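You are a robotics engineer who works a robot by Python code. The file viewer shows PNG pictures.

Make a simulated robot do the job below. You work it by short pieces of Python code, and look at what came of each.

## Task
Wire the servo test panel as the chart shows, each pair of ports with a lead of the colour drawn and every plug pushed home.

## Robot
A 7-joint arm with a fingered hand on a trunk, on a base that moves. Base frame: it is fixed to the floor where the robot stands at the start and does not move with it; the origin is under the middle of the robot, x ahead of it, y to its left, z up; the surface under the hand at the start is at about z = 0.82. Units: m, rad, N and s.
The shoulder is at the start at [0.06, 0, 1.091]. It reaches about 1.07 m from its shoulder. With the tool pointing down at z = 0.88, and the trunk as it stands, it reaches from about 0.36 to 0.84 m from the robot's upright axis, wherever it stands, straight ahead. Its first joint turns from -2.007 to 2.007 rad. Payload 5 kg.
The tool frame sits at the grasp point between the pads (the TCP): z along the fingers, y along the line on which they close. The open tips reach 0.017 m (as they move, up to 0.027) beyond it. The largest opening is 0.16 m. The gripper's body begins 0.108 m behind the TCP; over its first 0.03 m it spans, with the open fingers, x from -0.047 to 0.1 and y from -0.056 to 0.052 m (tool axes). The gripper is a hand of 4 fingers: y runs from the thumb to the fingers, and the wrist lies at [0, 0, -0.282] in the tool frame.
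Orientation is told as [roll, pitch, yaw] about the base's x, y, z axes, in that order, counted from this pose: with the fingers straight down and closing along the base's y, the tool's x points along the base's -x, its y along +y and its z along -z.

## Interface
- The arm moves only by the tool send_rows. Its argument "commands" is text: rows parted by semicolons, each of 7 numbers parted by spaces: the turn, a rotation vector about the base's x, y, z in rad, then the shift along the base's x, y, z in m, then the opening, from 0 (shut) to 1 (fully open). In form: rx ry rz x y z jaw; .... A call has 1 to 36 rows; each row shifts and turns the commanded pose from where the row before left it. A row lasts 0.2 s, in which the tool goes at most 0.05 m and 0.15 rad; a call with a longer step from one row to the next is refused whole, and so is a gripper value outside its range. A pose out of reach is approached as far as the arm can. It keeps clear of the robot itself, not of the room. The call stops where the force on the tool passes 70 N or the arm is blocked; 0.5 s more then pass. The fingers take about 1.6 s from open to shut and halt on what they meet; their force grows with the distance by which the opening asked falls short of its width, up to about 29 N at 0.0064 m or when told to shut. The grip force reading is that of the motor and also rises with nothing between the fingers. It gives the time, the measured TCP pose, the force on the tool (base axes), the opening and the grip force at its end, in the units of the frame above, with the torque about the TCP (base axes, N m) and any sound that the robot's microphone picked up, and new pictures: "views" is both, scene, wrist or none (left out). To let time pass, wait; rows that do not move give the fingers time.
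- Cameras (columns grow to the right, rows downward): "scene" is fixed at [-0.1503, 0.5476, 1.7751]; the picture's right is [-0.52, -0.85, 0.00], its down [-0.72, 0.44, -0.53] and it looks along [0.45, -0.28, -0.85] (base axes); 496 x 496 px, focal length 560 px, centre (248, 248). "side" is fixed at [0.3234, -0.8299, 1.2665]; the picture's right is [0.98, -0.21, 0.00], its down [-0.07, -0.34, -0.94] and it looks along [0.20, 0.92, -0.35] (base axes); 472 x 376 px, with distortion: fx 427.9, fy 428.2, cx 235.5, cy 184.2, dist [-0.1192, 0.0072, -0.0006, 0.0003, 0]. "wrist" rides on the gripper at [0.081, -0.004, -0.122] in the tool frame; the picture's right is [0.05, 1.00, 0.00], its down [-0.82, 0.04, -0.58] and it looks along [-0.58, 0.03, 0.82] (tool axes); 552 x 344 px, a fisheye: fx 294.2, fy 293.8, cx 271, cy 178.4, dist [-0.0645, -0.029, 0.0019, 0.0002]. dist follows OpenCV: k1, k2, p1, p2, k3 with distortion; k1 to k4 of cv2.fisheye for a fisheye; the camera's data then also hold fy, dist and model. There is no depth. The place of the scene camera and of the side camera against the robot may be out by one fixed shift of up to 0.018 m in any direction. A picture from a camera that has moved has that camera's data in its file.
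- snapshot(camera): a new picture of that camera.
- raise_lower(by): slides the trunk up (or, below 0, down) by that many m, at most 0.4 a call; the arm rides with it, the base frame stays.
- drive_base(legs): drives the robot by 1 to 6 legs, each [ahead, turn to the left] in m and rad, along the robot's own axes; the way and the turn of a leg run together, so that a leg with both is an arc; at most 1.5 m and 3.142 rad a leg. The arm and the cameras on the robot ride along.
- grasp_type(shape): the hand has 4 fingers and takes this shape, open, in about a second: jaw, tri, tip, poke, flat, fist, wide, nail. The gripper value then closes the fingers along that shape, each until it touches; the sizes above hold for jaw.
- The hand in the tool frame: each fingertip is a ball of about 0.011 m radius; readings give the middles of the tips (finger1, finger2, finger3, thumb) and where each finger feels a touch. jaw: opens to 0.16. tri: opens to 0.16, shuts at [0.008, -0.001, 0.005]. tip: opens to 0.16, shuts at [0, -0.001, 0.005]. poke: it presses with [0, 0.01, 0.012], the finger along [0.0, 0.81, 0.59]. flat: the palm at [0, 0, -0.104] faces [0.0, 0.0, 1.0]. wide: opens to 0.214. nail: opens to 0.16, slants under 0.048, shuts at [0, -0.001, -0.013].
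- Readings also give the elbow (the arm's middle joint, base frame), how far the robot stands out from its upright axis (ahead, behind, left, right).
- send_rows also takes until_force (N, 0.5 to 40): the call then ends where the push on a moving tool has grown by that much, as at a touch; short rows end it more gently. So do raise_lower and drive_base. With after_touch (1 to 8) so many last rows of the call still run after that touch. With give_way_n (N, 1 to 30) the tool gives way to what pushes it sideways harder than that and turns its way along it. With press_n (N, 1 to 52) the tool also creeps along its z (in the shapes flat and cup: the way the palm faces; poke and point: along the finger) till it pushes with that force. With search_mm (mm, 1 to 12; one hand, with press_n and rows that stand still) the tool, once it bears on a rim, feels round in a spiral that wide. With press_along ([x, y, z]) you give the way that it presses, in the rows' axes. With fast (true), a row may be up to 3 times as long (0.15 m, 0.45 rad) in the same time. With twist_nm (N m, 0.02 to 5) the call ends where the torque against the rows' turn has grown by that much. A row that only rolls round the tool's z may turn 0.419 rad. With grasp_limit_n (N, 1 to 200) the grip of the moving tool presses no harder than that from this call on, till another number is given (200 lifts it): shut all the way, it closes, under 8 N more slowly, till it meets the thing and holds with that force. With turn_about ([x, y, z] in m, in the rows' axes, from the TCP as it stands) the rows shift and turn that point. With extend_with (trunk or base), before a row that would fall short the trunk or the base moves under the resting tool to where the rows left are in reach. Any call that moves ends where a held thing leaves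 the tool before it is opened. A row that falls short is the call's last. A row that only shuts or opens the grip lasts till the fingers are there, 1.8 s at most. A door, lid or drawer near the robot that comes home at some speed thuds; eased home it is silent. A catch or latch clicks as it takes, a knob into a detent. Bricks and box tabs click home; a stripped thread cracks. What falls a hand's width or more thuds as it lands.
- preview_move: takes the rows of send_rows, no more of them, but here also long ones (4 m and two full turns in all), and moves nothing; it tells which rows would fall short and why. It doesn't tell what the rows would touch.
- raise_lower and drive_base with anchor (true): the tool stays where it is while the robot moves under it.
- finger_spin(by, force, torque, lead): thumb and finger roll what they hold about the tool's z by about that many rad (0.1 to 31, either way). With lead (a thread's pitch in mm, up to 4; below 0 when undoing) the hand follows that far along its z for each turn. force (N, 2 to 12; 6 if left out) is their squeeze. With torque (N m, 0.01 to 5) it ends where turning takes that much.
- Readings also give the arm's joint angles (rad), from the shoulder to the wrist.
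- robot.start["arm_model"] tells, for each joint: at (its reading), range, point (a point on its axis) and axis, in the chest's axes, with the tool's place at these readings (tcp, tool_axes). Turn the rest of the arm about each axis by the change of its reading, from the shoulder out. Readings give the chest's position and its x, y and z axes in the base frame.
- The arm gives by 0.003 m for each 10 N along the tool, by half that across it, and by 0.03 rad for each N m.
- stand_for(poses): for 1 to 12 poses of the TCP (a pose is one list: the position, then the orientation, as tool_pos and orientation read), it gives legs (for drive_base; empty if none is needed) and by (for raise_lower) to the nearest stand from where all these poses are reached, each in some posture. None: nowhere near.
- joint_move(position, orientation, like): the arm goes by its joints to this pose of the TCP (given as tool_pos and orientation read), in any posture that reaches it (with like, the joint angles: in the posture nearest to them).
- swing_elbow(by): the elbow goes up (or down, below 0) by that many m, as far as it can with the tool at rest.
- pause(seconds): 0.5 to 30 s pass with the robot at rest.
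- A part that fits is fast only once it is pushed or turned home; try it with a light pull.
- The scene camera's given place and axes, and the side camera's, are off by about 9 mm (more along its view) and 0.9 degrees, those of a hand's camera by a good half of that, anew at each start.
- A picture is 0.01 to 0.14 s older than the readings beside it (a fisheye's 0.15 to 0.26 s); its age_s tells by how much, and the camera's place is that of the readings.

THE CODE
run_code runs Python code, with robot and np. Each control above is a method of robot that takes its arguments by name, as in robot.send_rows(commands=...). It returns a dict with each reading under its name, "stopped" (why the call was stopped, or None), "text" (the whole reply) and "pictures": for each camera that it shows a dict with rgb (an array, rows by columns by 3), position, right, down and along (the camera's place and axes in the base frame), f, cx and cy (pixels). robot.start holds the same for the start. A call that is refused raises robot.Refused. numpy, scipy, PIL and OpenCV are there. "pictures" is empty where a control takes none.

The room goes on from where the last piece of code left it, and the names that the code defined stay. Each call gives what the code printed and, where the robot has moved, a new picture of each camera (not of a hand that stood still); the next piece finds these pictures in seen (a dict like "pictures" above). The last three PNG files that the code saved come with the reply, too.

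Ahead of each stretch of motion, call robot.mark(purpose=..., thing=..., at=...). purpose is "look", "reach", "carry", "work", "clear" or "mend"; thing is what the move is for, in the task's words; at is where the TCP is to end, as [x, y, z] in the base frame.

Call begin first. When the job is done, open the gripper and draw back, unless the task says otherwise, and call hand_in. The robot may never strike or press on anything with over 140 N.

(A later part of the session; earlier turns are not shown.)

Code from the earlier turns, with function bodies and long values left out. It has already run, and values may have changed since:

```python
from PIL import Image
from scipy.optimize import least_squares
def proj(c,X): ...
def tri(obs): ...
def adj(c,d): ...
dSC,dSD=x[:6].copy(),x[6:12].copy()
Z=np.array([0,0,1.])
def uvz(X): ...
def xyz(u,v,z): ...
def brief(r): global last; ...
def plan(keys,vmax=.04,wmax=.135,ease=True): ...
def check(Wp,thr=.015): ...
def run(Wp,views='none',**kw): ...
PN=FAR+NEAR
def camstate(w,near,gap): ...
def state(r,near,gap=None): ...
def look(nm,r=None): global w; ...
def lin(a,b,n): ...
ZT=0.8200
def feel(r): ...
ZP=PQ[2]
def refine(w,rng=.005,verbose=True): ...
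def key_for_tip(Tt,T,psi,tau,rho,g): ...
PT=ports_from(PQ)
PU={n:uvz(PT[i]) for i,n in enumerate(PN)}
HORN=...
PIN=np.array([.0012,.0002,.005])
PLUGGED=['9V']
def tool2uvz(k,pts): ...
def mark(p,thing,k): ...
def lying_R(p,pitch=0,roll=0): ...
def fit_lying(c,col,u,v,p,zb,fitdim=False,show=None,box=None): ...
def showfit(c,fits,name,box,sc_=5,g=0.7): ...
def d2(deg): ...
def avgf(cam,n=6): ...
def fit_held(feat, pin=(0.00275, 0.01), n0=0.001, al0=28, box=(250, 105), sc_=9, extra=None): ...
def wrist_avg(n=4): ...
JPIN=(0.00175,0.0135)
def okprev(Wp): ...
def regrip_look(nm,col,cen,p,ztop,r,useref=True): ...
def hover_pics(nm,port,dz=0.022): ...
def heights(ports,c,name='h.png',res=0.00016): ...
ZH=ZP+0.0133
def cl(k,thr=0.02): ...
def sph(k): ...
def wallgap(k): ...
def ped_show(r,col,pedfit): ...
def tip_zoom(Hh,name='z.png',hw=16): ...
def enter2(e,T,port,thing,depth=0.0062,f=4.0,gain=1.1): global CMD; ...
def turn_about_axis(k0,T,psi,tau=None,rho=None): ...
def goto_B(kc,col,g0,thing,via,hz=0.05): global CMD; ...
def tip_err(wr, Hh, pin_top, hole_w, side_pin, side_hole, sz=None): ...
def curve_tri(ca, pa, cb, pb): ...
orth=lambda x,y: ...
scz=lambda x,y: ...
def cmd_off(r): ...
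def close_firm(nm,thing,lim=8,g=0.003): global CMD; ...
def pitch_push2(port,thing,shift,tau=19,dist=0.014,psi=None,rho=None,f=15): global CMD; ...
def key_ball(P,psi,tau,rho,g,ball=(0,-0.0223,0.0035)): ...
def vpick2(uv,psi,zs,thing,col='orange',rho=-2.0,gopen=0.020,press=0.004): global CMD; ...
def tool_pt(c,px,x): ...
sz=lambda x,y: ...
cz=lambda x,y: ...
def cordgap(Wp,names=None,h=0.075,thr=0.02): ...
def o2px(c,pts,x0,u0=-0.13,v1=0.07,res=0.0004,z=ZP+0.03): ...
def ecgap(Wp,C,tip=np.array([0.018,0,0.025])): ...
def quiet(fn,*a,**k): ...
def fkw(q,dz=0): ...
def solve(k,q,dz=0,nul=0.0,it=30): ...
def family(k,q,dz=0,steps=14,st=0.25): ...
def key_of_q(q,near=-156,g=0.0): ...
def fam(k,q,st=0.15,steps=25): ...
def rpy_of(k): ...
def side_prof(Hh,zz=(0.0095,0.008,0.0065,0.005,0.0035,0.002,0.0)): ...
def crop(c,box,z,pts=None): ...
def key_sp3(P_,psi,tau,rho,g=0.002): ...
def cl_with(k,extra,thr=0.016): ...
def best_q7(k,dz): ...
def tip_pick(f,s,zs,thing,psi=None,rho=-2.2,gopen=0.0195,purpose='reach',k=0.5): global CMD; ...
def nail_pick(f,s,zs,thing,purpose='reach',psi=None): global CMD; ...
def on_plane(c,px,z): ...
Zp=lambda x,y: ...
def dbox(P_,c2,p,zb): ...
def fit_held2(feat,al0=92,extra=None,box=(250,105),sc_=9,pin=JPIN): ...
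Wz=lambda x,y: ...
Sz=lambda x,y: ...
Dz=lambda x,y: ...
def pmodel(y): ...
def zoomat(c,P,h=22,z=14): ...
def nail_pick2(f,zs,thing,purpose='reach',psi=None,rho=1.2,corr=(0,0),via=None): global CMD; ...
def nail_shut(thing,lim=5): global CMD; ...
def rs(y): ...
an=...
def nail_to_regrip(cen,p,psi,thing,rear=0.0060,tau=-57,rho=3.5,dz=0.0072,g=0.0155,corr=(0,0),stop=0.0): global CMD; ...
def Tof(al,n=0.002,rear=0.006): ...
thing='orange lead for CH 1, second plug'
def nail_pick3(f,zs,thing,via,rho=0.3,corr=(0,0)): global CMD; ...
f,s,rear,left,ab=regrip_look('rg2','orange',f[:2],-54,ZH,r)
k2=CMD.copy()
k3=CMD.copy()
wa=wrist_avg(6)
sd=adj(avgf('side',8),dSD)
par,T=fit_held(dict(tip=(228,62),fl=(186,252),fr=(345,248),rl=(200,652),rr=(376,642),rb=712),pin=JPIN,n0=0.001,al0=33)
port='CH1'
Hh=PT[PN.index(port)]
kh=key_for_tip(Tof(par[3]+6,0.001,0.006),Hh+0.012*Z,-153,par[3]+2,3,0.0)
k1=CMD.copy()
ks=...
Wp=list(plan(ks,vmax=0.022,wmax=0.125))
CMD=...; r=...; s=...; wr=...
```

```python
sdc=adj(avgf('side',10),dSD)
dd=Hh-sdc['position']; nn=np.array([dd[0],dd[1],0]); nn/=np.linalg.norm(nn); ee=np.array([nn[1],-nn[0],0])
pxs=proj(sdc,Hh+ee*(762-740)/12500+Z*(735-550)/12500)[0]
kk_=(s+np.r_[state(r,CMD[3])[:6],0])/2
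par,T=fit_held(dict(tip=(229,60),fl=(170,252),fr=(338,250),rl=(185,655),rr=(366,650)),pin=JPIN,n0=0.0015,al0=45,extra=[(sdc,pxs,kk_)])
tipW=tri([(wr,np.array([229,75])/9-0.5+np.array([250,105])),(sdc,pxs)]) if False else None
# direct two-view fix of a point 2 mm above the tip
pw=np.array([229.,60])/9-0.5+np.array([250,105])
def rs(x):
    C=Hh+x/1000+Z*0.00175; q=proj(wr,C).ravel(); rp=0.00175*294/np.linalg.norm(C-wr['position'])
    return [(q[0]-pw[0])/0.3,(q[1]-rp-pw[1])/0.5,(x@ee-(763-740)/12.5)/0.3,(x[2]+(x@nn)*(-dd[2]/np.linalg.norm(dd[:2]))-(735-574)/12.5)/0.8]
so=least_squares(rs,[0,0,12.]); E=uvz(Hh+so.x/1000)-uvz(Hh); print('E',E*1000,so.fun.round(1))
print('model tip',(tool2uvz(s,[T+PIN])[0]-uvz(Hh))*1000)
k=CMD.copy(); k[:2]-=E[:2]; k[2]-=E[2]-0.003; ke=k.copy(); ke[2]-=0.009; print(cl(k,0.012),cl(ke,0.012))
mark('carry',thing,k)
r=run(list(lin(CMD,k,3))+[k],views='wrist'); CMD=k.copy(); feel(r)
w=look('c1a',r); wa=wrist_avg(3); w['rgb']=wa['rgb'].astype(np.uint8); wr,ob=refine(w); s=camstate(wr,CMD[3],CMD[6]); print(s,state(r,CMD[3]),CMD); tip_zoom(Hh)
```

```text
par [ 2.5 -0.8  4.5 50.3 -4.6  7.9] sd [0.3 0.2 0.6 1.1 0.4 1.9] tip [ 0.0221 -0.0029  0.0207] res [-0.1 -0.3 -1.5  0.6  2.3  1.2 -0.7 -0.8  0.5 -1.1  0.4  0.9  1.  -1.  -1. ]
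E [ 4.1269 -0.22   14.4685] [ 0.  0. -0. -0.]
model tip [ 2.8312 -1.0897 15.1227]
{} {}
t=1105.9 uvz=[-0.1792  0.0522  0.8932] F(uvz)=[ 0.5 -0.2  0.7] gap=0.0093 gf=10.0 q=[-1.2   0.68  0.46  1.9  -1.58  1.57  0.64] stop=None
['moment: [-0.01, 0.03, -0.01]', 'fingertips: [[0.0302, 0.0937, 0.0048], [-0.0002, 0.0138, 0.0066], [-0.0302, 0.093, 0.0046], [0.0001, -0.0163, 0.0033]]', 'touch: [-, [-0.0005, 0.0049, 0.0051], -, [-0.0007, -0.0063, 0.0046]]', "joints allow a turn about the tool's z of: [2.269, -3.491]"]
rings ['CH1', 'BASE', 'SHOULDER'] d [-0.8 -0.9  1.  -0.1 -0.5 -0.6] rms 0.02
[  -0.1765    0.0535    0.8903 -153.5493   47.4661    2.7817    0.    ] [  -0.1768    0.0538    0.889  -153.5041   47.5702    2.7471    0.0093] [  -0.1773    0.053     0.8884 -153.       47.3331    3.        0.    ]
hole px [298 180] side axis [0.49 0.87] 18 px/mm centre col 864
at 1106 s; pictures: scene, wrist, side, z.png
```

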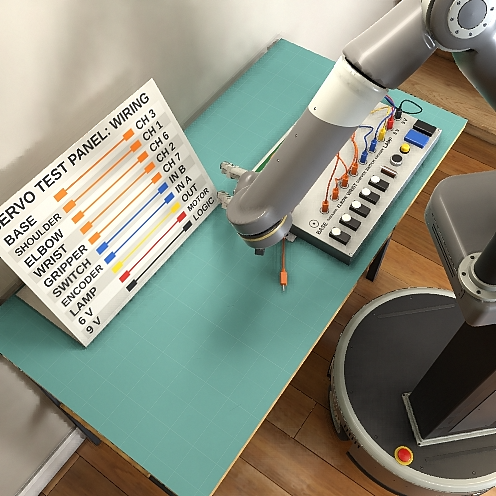

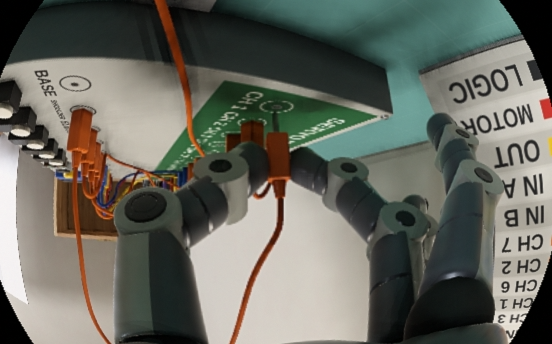

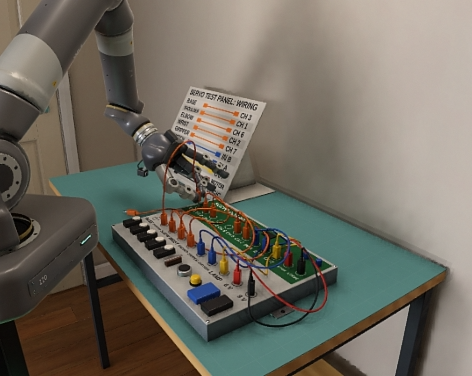

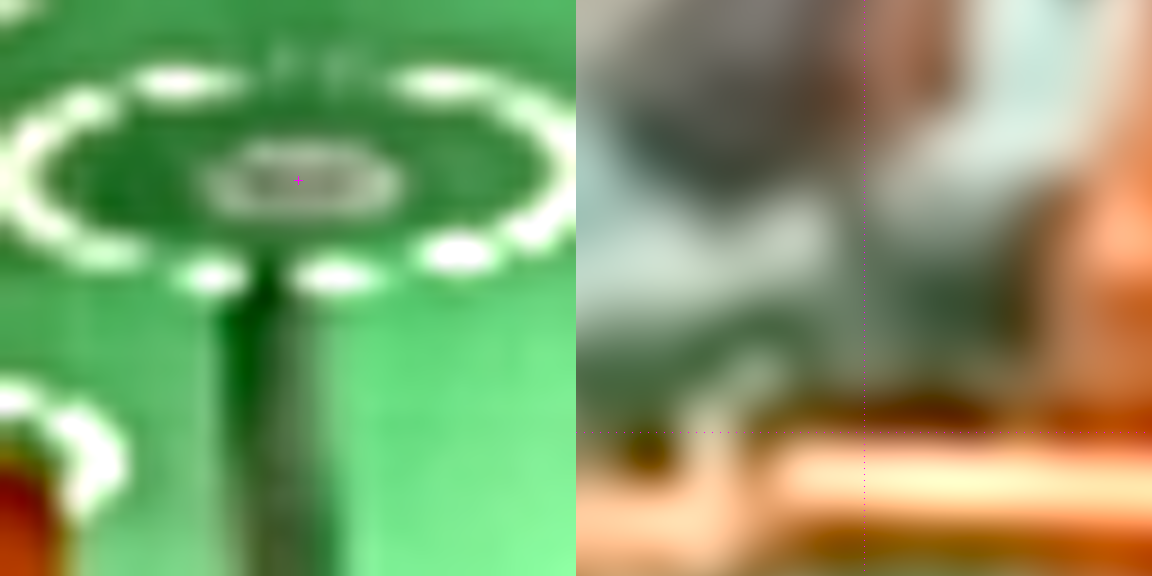

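```python
E=tip_err(wr,Hh,(273,264),(301,182),(862,None),(865,430))
print('model tip',(tool2uvz(s,[T+PIN])[0]-uvz(Hh))*1000)
r,w,wr,s,dep=enter2(E,T,port,thing,depth=0.0075,f=3.5,gain=1.2)
print(s,state(r,CMD[3]),CMD)
```

```text
tip err mm [ 0.82 -0.65  2.79] res [-0. -0.  0.]
model tip [-0.572  -1.3186  3.5031]
t=1108.7 uvz=[-0.1816  0.0536  0.8854] F(uvz)=[1.  0.  0.1] gap=0.0095 gf=17.2 q=[-1.21  0.7   0.46  1.9  -1.59  1.56  0.65] stop=stopped in row 11: the force on the tool changed by as much as was asked; the commanded pose now lies on the row's line, as far along as the tool got
rings ['CH1', 'BASE', 'SHOULDER'] d [-1.7 -0.2  0.1  0.5  0.1  0.3] rms 0.07
tip depth mm 3.8 []
['moment: [-0.03, 0.02, -0.02]', 'fingertips: [[0.0303, 0.0953, 0.0054], [-0.0002, 0.013, 0.005], [-0.0299, 0.0953, 0.0034], [-0.0002, -0.0156, 0.0034]]', 'touch: [-, [0.0, 0.0061, 0.0036], -, [0.0006, -0.006, 0.0036]]', "joints allow a turn about the tool's z of: [2.269, -3.665]"]
[  -0.1777    0.0546    0.883  -153.5871   47.4903    2.7967    0.    ] [  -0.1792    0.0552    0.8812 -153.5041   47.5702    2.7471    0.0095] [  -0.1783    0.0538    0.8812 -153.       47.3331    3.        0.    ]
at 1109 s; pictures: scene, wrist, side, w.png
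```

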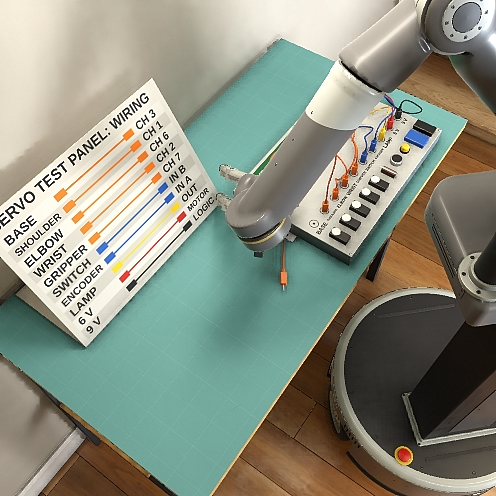

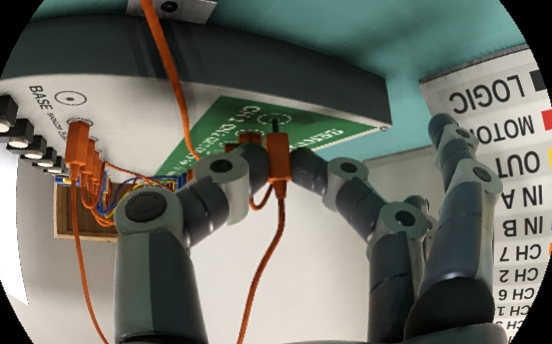

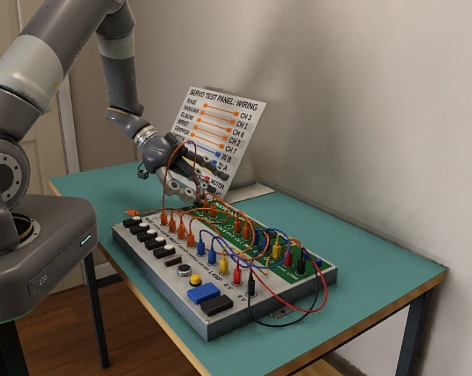

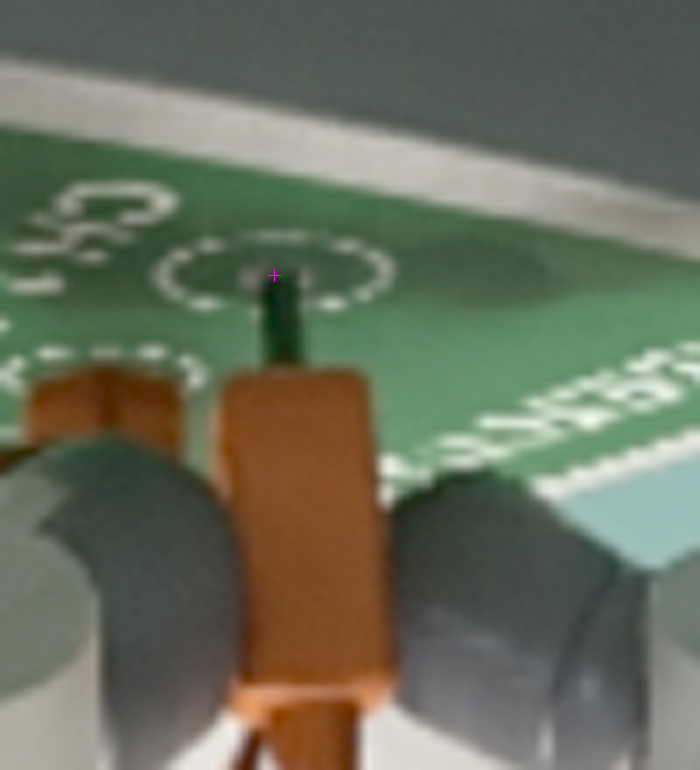

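```python
CMD[:3]+=cmd_off(r); print(CMD,PU[port])
out=pitch_push2(port,thing,np.array([0.0012,0.0001]),tau=23,dist=0.0145,rho=2.5,f=15)
```

```text
[  -0.1775    0.0542    0.8814 -153.       47.3331    3.        0.    ] [-0.175   0.0537  0.8565]
rows 1 tight: {'fing/panel': (9, 0), 'thumb/panel': (8, 0), 'thumb/CH2': (11, 0)}
every row is in reach
t=1110.3 uvz=[-0.1771  0.0539  0.8863] F(uvz)=[2.8 2.2 1.2] gap=0.0087 gf=21.9 q=[-0.83  0.56  0.67  1.96 -1.25  1.18  0.49] stop=None
['moment: [-0.05, -0.12, -0.01]', 'fingertips: [[0.0303, 0.0953, 0.0054], [-0.0001, 0.0131, 0.0067], [-0.0295, 0.0956, 0.0045], [-0.0004, -0.0147, 0.0037]]', 'touch: [-, [0.0002, 0.0068, 0.0051], -, [-0.0006, -0.0052, 0.0046]]', "joints allow a turn about the tool's z of: [2.618, -3.491]"]
t=1112.6 uvz=[-0.1767  0.0547  0.8766] F(uvz)=[ 4.8  1.  11. ] gap=0.0097 gf=16.4 q=[-0.84  0.58  0.66  1.97 -1.26  1.16  0.52] stop=None
['moment: [-0.04, -0.11, 0.0]', 'fingertips: [[0.0303, 0.0953, 0.0054], [0.0002, 0.0131, 0.0053], [-0.0295, 0.0956, 0.0045], [-0.0004, -0.0147, 0.0037]]', 'touch: [-, [0.0001, 0.0055, 0.0056], -, [-0.0002, -0.0063, 0.0044]]', "joints allow a turn about the tool's z of: [2.618, -3.491]"]
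rings ['BASE', 'SHOULDER'] d [ 0.  -1.6  2.3 -0.7  0.1  0.3] rms 0.03
['heard: snap'] pinch h mm 16.7 cmd-act -7.2 tip depth None
at 1113 s; pictures: scene, wrist, side, w.png, t.png
```

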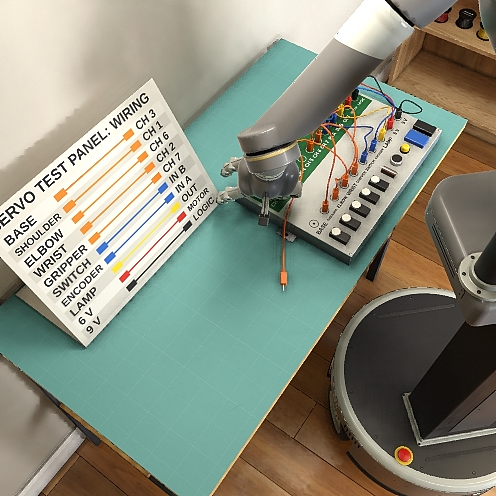

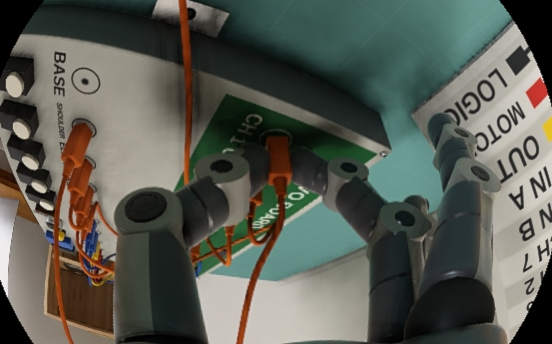

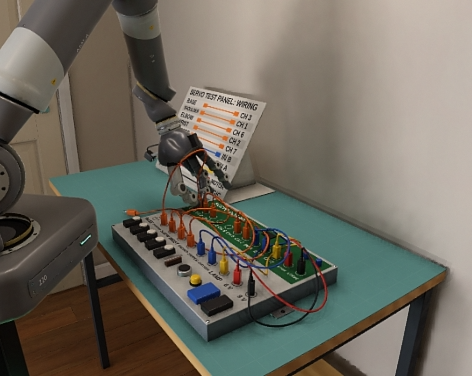

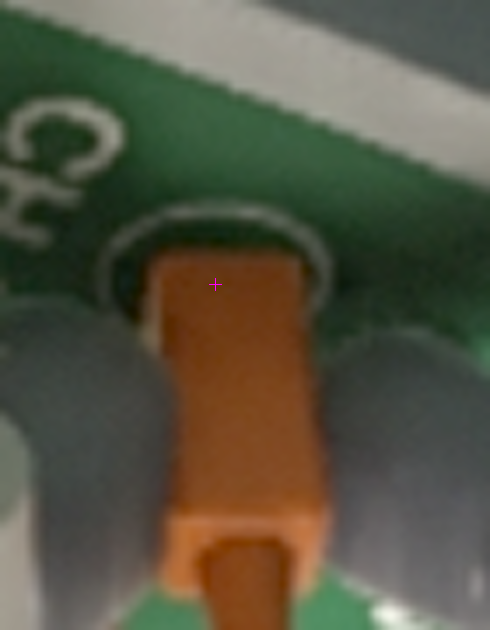

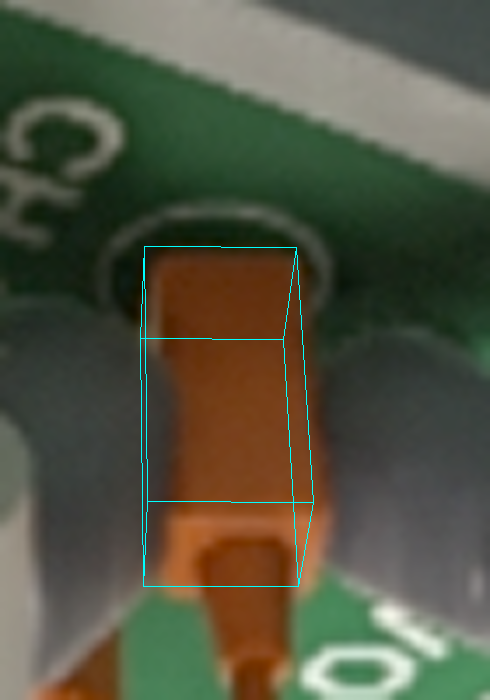

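```python
PLUGGED.append('CH1') if isinstance(PLUGGED,list) else PLUGGED.add('CH1')
ka=CMD.copy(); ka[2]+=0.0062; ka[:2]+=[-0.0006,0]; kb=ka.copy(); kb[6]=0.021
kc=kb.copy(); kc[:2]+=0.018*d2(-153); kc[2]+=0.017
kd=np.array([-0.245,0.005,ZP+0.050,-150,11,1,0.03])
kh=np.r_[fXB[:2]+[0.006,0.006],ZT+0.060,fXB[2],0,0,0.05]
Wp=[CMD,ka,kb]+list(plan([kb,kc,kd,kh],vmax=0.022))[1:]
check(Wp,0.012); ko=kh.copy(); ko[6]=0.16; print(cl(ko,0.03))
if okprev(Wp):
    mark('clear',thing,kd)
    r=run(Wp,views='wrist'); CMD=kh.copy(); feel(r)
    sd=adj(avgf('side',8),dSD); sc=adj(avgf('scene',6),dSC)
    Image.fromarray(crop(sd,(110,130,250,250),7)).save('a.png')
    Image.fromarray(heights(['CH1','CH2','CH3','SHOULDER','ELBOW','WRIST'],sd)).save('h.png')
    w=look('hovX'); f,er=fit_lying(w,'orange',*fXB[:3],ZT); print(f,er); fXB=f
```

```text
rows 13 tight: {'fing/panel': (0, 0), 'fing/CH1': (-2, 0), 'thumb/panel': (-1, 0), 'thumb/CH2': (11, 0), 'thumb/CH1': (-2, 1), 'thd/CH1': (12, 0), 'sp3/chart': (9, 2)}
{}
every row is in reach
t=1116.2 uvz=[-0.2983 -0.0658  0.8858] F(uvz)=[-0.2 -0.3 -0.8] gap=0.0497 gf=0.0 q=[-0.72  0.56  0.95  2.06 -0.88  0.99  0.4 ] stop=None
['moment: [0.03, -0.01, -0.02]', 'fingertips: [[0.031, 0.125, -0.0146], [0.0003, 0.0347, 0.0051], [-0.0302, 0.1237, -0.0139], [-0.0002, -0.0374, 0.0036]]', "joints allow a turn about the tool's z of: [3.142, -3.491]"]
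[  -0.3074   -0.0731 -145.4394    0.024     0.012 ] 0.10850758564681619
at 1116 s; pictures: scene, wrist, side, a.png, h.png
```

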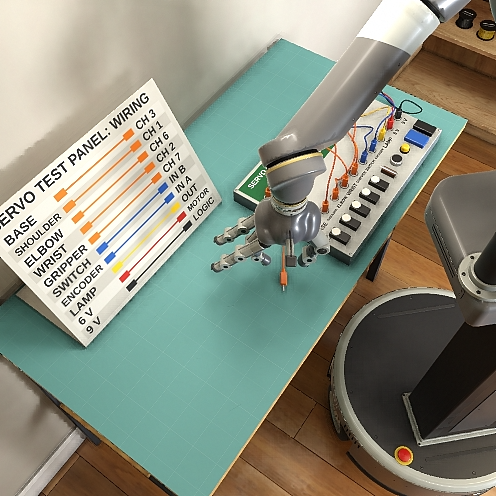

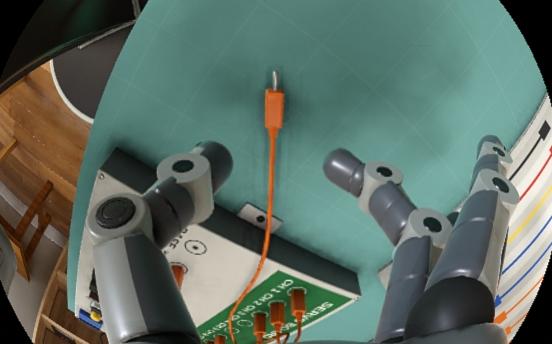

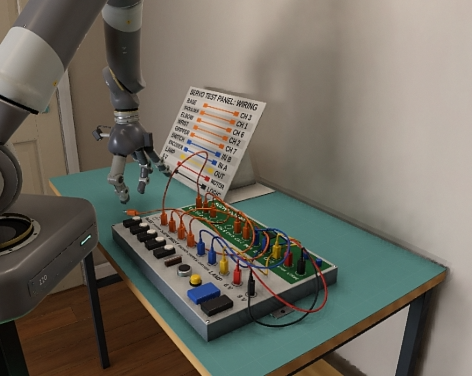

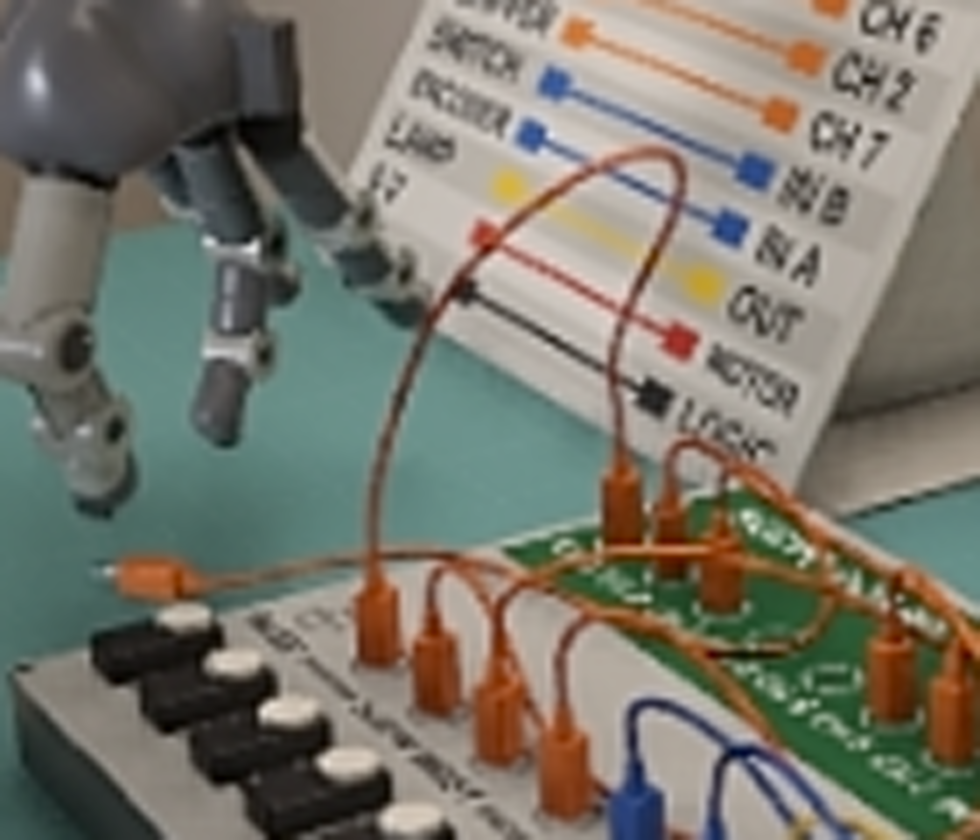

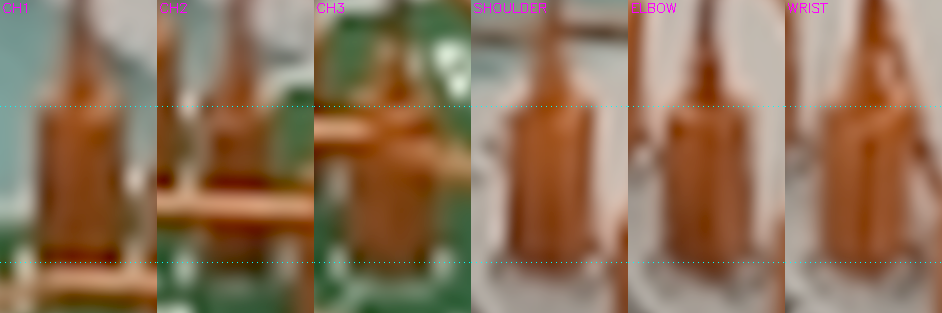

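```python
thing='orange lead for BASE, second plug'
mark('reach',thing,np.r_[fXB[:2],ZT-0.007,fXB[2],0,0,0.021])
r=robot.grasp_type(shape='nail'); brief(r); CMD[6]=0.021
km=np.r_[fXB[:2]+[0.002,0.002],ZT+0.043,fXB[2],0,0.2,0.021]
s=camstate(w,CMD[3],CMD[6]); print(s[:2]-CMD[:2])
r,off,er=nail_pick3(fXB,ZT,thing,[km],corr=-0.5*(s[:2]-CMD[:2])-0.0012*d2(fXB[2]))
if abs(off[0])<0.004 and abs(off[1])<0.0042 and abs(off[2])<10 and r['finger_gap']<0.025:
    r,off=nail_shut(thing,lim=5)
```

```text
t=1117.1 uvz=[-0.3006 -0.0664  0.8865] F(uvz)=[ 0.1  0.6 -0.1] gap=0.1592 gf=0.1 q=[-0.72  0.56  0.95  2.05 -0.88  0.99  0.4 ] stop=None
[-0.0006  0.0013]
every row is in reach
t=1120.0 uvz=[-0.3072 -0.0722  0.8254] F(uvz)=[-0.1 -0.6 -0.4] gap=0.0229 gf=9.4 q=[-0.83  0.67  0.84  2.07 -0.97  0.86  0.53] stop=None
t=1121.6 uvz=[-0.3068 -0.0726  0.8181] F(uvz)=[0.3 0.2 2.7] gap=0.0208 gf=0.1 q=[-0.84  0.68  0.82  2.07 -0.98  0.85  0.55] stop=stopped in row 5: the force on the tool changed by as much as was asked; the commanded pose now lies on the row's line, as far along as the tool got
['moment: [-0.02, -0.01, -0.02]', 'fingertips: [[0.0296, 0.1224, -0.0118], [0.0004, 0.0213, -0.0127], [-0.03, 0.1241, -0.0147], [0.0004, -0.0229, -0.0145]]', 'touch: [-, [-0.0001, 0.0208, -0.0014], -, [0.0, -0.0228, -0.0008]]', "joints allow a turn about the tool's z of: [3.142, -3.665]"]
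cam [  -0.3083   -0.0714    0.8145 -145.8658    0.0186   -0.3713    0.021 ] CMD [  -0.3075   -0.0737    0.8128 -145.4394    0.        0.3       0.021 ]
[  -0.3074   -0.0709 -145.3427    0.024     0.012 ] 0.11088987637318207
off [-0.001   0.0001  0.5231]
t=1123.1 uvz=[-0.3073 -0.0726  0.8201] F(uvz)=[-1.   2.4  5. ] gap=0.0089 gf=4.5 q=[-0.84  0.67  0.82  2.08 -0.99  0.83  0.56] stop=None
['moment: [0.48, -0.28, 0.0]', 'fingertips: [[0.0304, 0.1168, -0.0096], [0.0002, 0.014, -0.0123], [-0.0299, 0.1171, -0.0086], [-0.0002, -0.0182, -0.0152]]', 'touch: [[0.0309, 0.1174, 0.0], [0.0005, 0.0051, -0.0116], [-0.03, 0.1168, -0.0003], [0.0004, -0.0067, -0.0137]]', "joints allow a turn about the tool's z of: [3.142, -3.665]"]
cmd off [-0.0001  0.0003 -0.0007] state [  -0.3084   -0.0731    0.8151 -145.7912    0.        0.2865    0.0089]
[  -0.3077   -0.0715    0.8152 -145.8159    0.0828    0.2554    0.    ]
[  -0.3061   -0.072  -144.8351    0.024     0.012 ] 0.19488409117712888
off [-0.001   0.0013  0.9808]
at 1123 s; pictures: scene, wrist, side, w0.png, w.png
```

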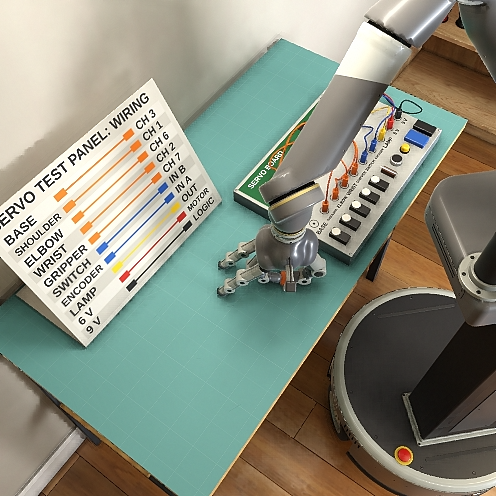

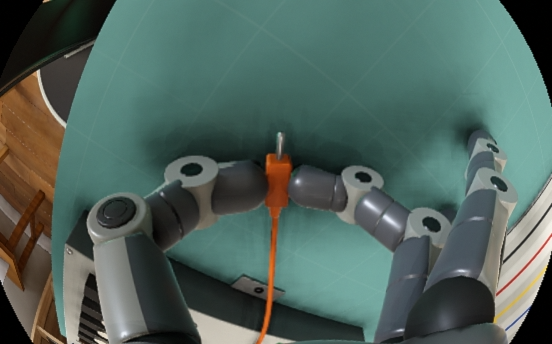

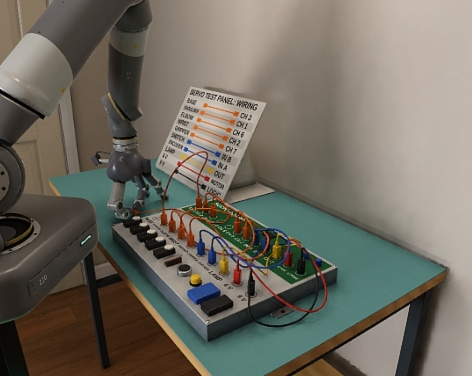

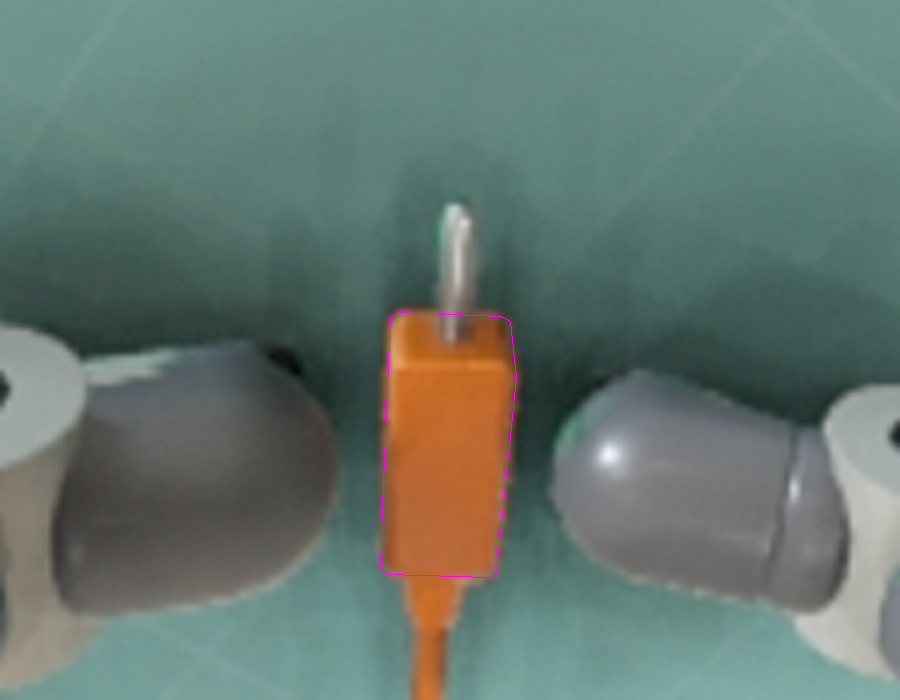

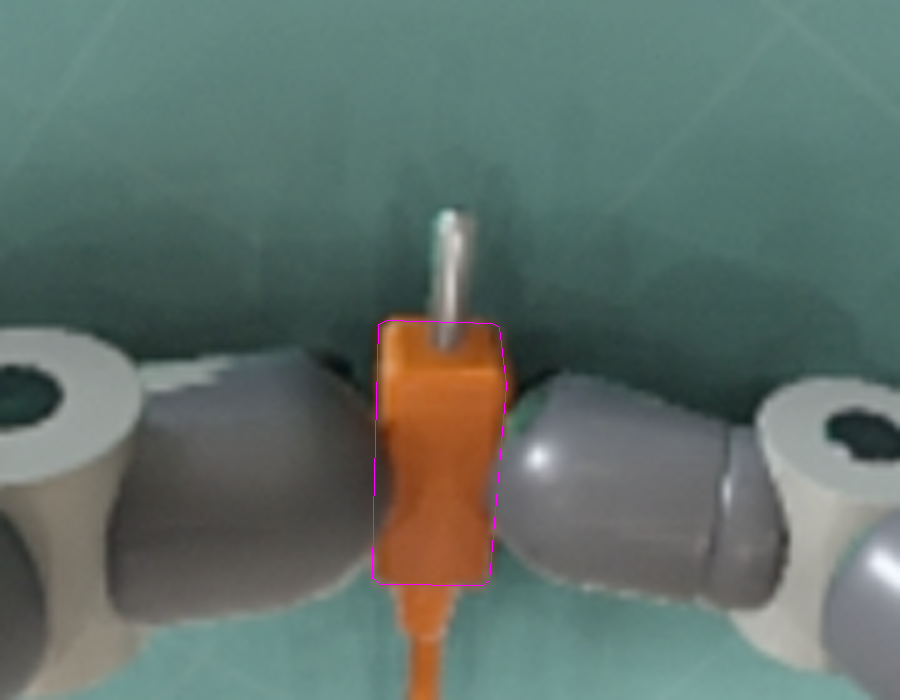

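```python
psi=-67
uv=HORN[0][:2]+0.0026*d2(psi)-0.0012*d2(psi+90)
k1=CMD.copy(); k1[2]+=0.004; k2=CMD.copy(); k2[2]+=0.011; k2[5]=2; k3=CMD.copy(); k3[2]+=0.020; k3[5]=3; k3[:2]+=[0.001,-0.001]
ks=[k3,np.array([-0.293,-0.090,ZT+0.042,-134,0,2,0]),np.array([-0.248,-0.118,ZH+0.007,-103,0,0,0]),np.array([-0.197,-0.122,ZH+0.006,-75,0,-2,0]),np.r_[uv,ZH-0.0015,psi,0,-2,0]]
Wp=[CMD,k1,k2]+list(plan(ks,vmax=0.016,wmax=0.12)); print(len(Wp))
if okprev(Wp):
    mark('carry',thing,ks[-1])
    r=run(Wp+[ks[-1]],views='wrist'); feel(r)
    if not r['stopped']: CMD=ks[-1].copy()
    w=look('horn',r); wr,ob=refine(w); s=camstate(wr,CMD[3],CMD[6]); print(s,CMD)
    Image.fromarray(crop(wr,(190,90,370,260),5,[xyz(HORN[0][0]+0.0085*np.cos(a),HORN[0][1]+0.0085*np.sin(a),ZH) for a in an])).save('w.png')
    sd=avgf('side',6); Image.fromarray(crop(sd,(100,140,240,250),7)).save('a.png')
```

```text
19
every row is in reach
t=1127.2 uvz=[-0.1759 -0.113   0.8748] F(uvz)=[ 0.3 -0.4 -0.8] gap=0.0084 gf=5.3 q=[-0.21  0.53  1.29  2.39 -1.07  0.93 -0.89] stop=None
['moment: [-0.01, -0.03, -0.02]', 'fingertips: [[0.0294, 0.1, 0.0016], [-0.0002, 0.0123, -0.0118], [-0.0298, 0.0998, 0.0023], [-0.0002, -0.0182, -0.0152]]', 'touch: [-, [-0.0007, 0.0048, -0.0114], -, [0.0, -0.0071, -0.0136]]', "joints allow a turn about the tool's z of: [4.363, -2.094]"]
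rings ['CH1', 'CH5', 'CH6', 'ELBOW', 'WRIST', 'GRIPPER', 'SWITCH'] d [ 1.2 -1.6  2.4 -0.8  4.4 -1.9] rms 0.11
[ -0.1749  -0.1123   0.8701 -67.2154  -0.277   -2.3419   0.    ] [ -0.1761  -0.1121   0.8683 -67.       0.      -2.       0.    ]
at 1127 s; pictures: scene, wrist, side, w.png, a.png
```

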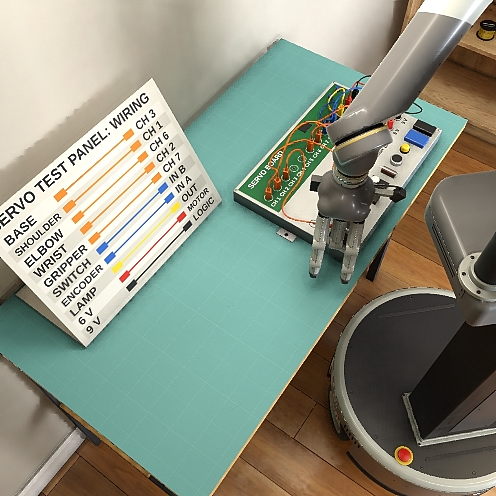

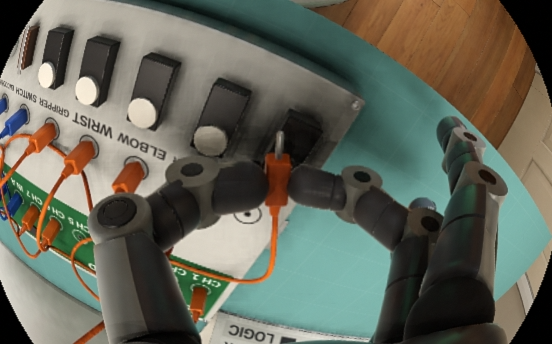

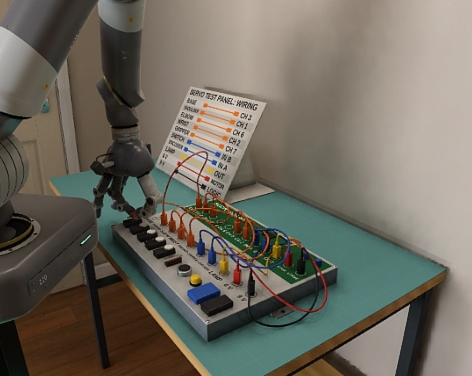

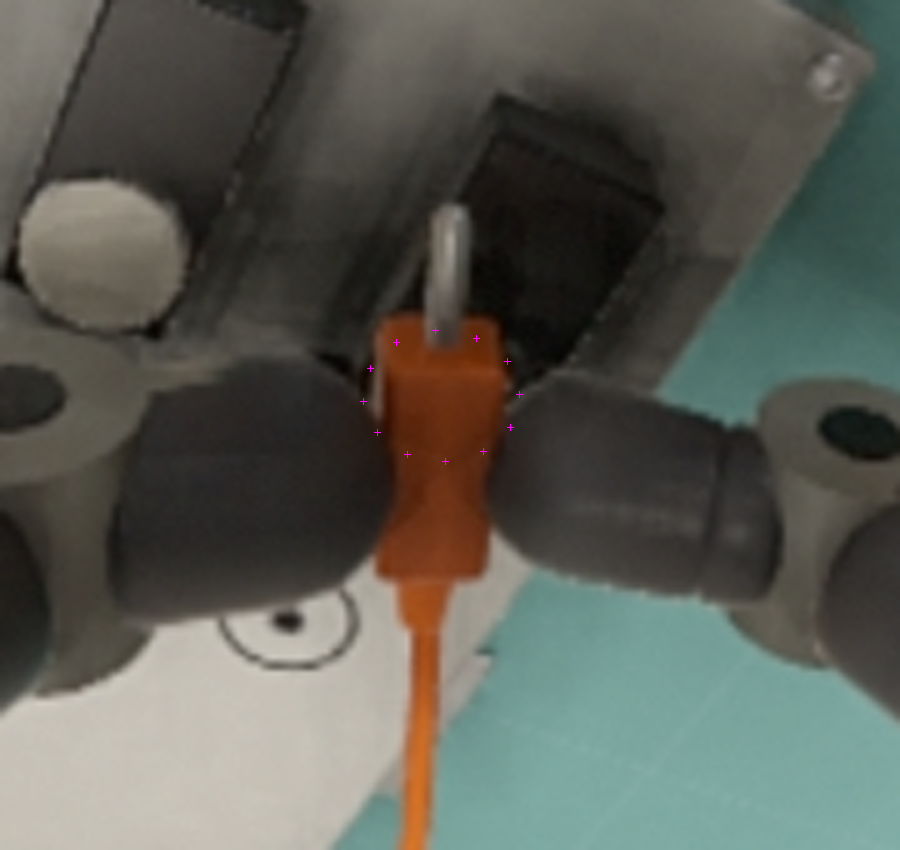

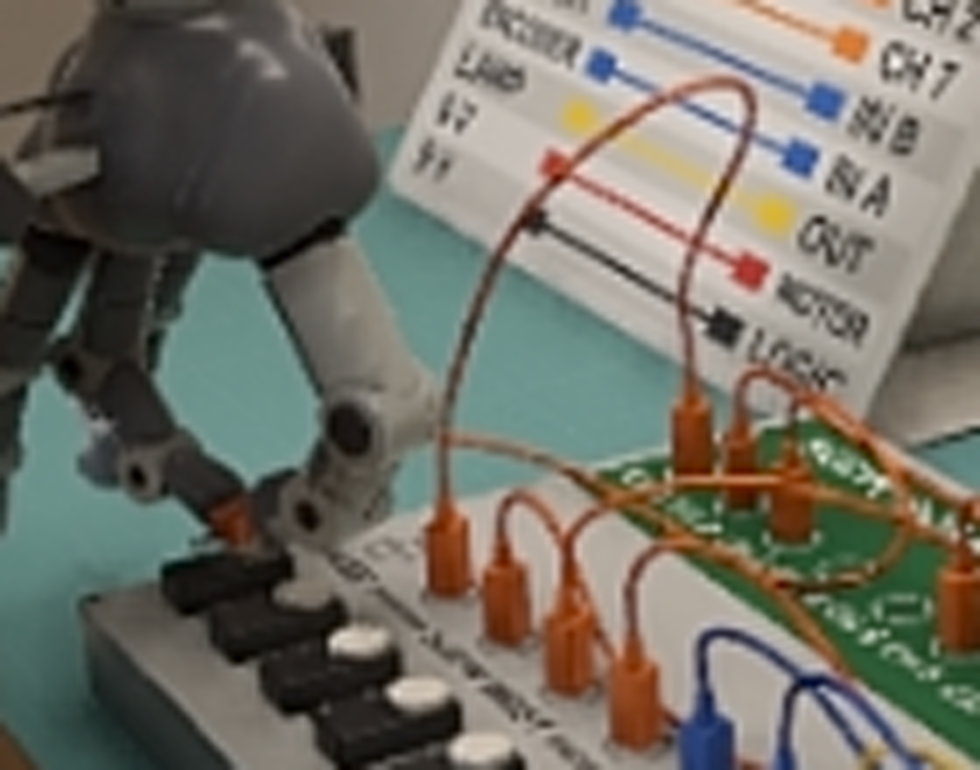

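```python
k1=CMD.copy(); k1[2]-=0.002; k1[:2]+=-0.0012*d2(psi+90)-0.0006*d2(psi); k2=k1.copy(); k2[2]=CMD[2]-0.009; k2[5]=-1.2
mark('carry',thing,k2)
r=run([CMD]+list(lin(k1,k2,6)),until_force=1.8,views='wrist'); CMD=k2.copy(); feel(r)
if r['stopped']: CMD[:3]+=cmd_off(r)
w=look('sd',r); wr,ob=refine(w); s=camstate(wr,CMD[3],CMD[6]); print(s,state(r,CMD[3]),CMD,'key z - ZH mm',(s[2]-ZH)*1000)
Image.fromarray(crop(wr,(190,90,370,260),5,[xyz(HORN[0][0]+0.0085*np.cos(a),HORN[0][1]+0.0085*np.sin(a),ZH) for a in an])).save('w.png')
sd=avgf('side',6); Image.fromarray(crop(sd,(110,195,170,240),16)).save('a.png')
```

```text
t=1128.8 uvz=[-0.1787 -0.1123  0.8697] F(uvz)=[ 0.2 -0.1  0.6] gap=0.0085 gf=4.8 q=[-0.24  0.54  1.27  2.39 -1.08  0.92 -0.87] stop=stopped in row 5: the force on the tool changed by as much as was asked; the commanded pose now lies on the row's line, as far along as the tool got
['moment: [-0.02, 0.0, 0.0]', 'fingertips: [[0.0294, 0.1, 0.0016], [-0.0002, 0.0123, -0.0118], [-0.0298, 0.0998, 0.0023], [0.0002, -0.0179, -0.0143]]', 'touch: [-, [0.0005, 0.0058, -0.0119], -, [0.0002, -0.0083, -0.0128]]', "joints allow a turn about the tool's z of: [4.363, -2.269]"]
rings ['CH1', 'CH5', 'CH6', 'CH7', 'BASE', 'ELBOW', 'WRIST', 'GRIPPER', 'SWITCH'] d [ 0.6 -0.5  1.4 -2.1  1.7 -0.7] rms 0.13
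[ -0.1769  -0.1118   0.8651 -67.3253  -0.1472  -2.5101   0.    ] [ -0.1782  -0.1134   0.8647 -67.3533   0.      -2.521    0.0085] [ -0.1779  -0.1125   0.8627 -67.       0.      -1.2      0.    ] key z - ZH mm -4.663435742119693
at 1129 s; pictures: scene, wrist, side, w.png, a.png
```

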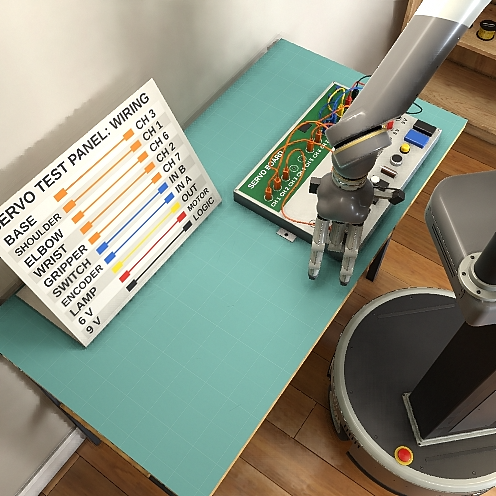

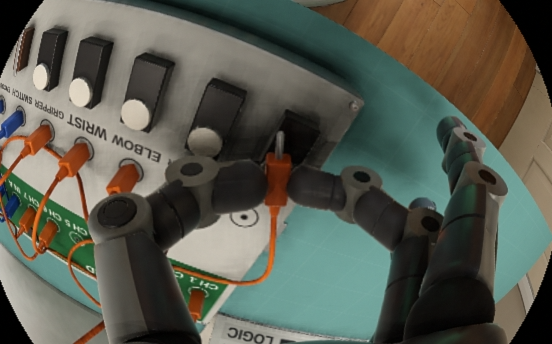

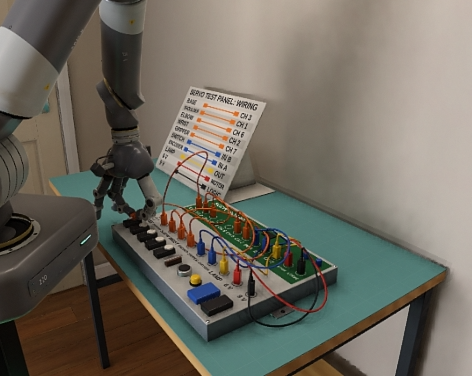

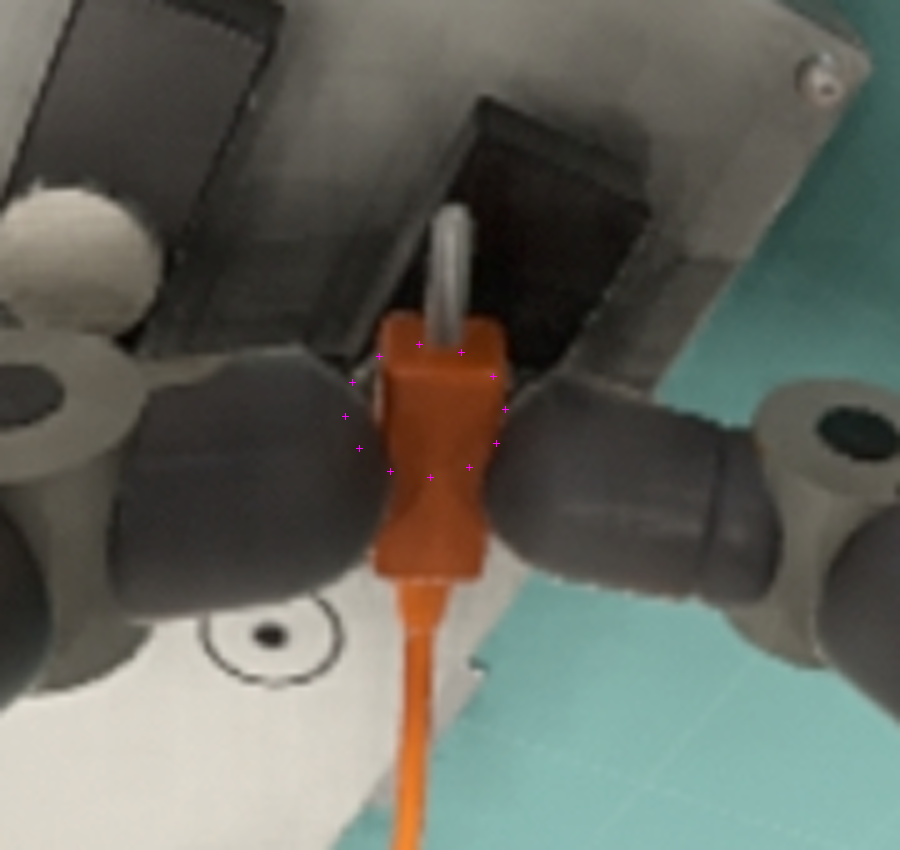

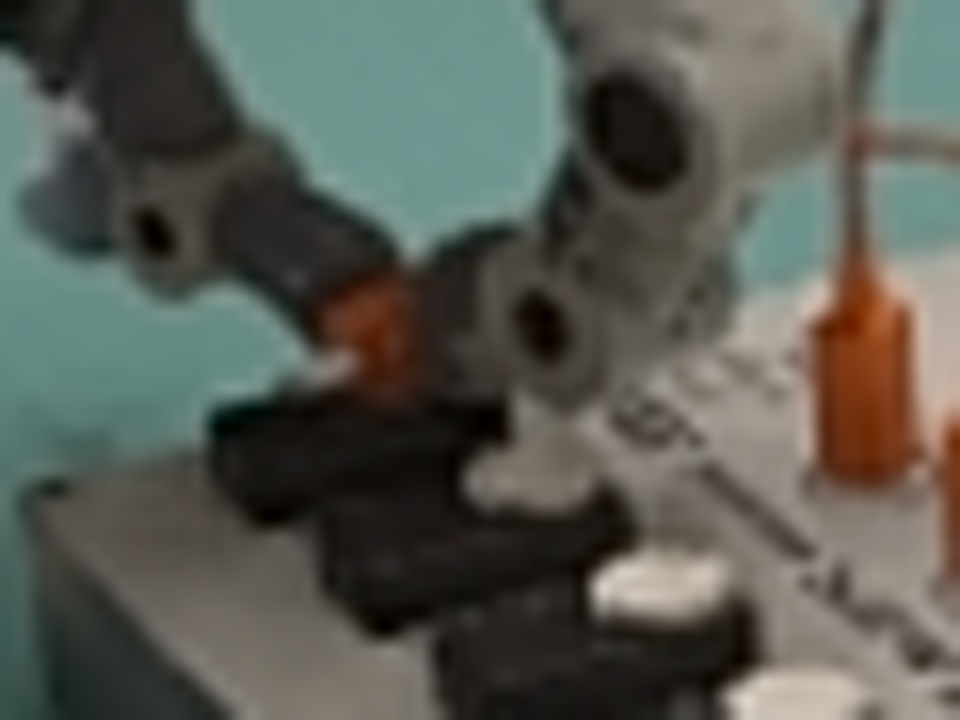

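```python
k0=CMD.copy(); k0[2]+=0.001
ka=k0.copy(); ka[6]=0.0135; kb=k0.copy(); kb[6]=0.018; kb[2]+=0.001
mark('clear',thing,kb)
r=run([CMD,k0,ka,kb,kb],views='wrist'); CMD=kb.copy(); feel(r)
w=look('rel',r); wr,ob=refine(w); s=camstate(wr,CMD[3],CMD[6]); print(s)
fc,er=fit_lying(wr,'orange',HORN[0][0],HORN[0][1],-65,ZH); print(fc,er,(fc[:2]-HORN[0][:2])*1000)
showfit(wr,[[xyz(fc[0],fc[1],ZH+0.006),lying_R(fc[2])]],'w.png',(190,90,370,260),5)
sd=avgf('side',6); Image.fromarray(crop(sd,(110,195,170,240),16)).save('a.png')
```

```text
t=1130.5 uvz=[-0.1769 -0.1106  0.8705] F(uvz)=[-0.9  0.3 -0.9] gap=0.0181 gf=0.0 q=[-0.23  0.54  1.28  2.39 -1.08  0.92 -0.88] stop=None
['moment: [0.01, -0.01, 0.01]', 'fingertips: [[0.0304, 0.1221, -0.0114], [-0.0001, 0.0196, -0.0125], [-0.0302, 0.1206, -0.0117], [0.0003, -0.0218, -0.0144]]', "joints allow a turn about the tool's z of: [4.363, -2.094]"]
rings ['CH1', 'CH5', 'CH6', 'BASE', 'ELBOW', 'WRIST', 'GRIPPER', 'SWITCH'] d [ 0.9 -0.5  0.9 -1.9  3.   0.2] rms 0.17
[ -0.1763  -0.1111   0.8671 -67.2728  -0.1058  -2.4401   0.018 ]
[ -0.1773  -0.111  -60.3769   0.024    0.012 ] 0.15853021528232225 [-1.257  -1.8379]
at 1130 s; pictures: scene, wrist, side, w.png, a.png
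```

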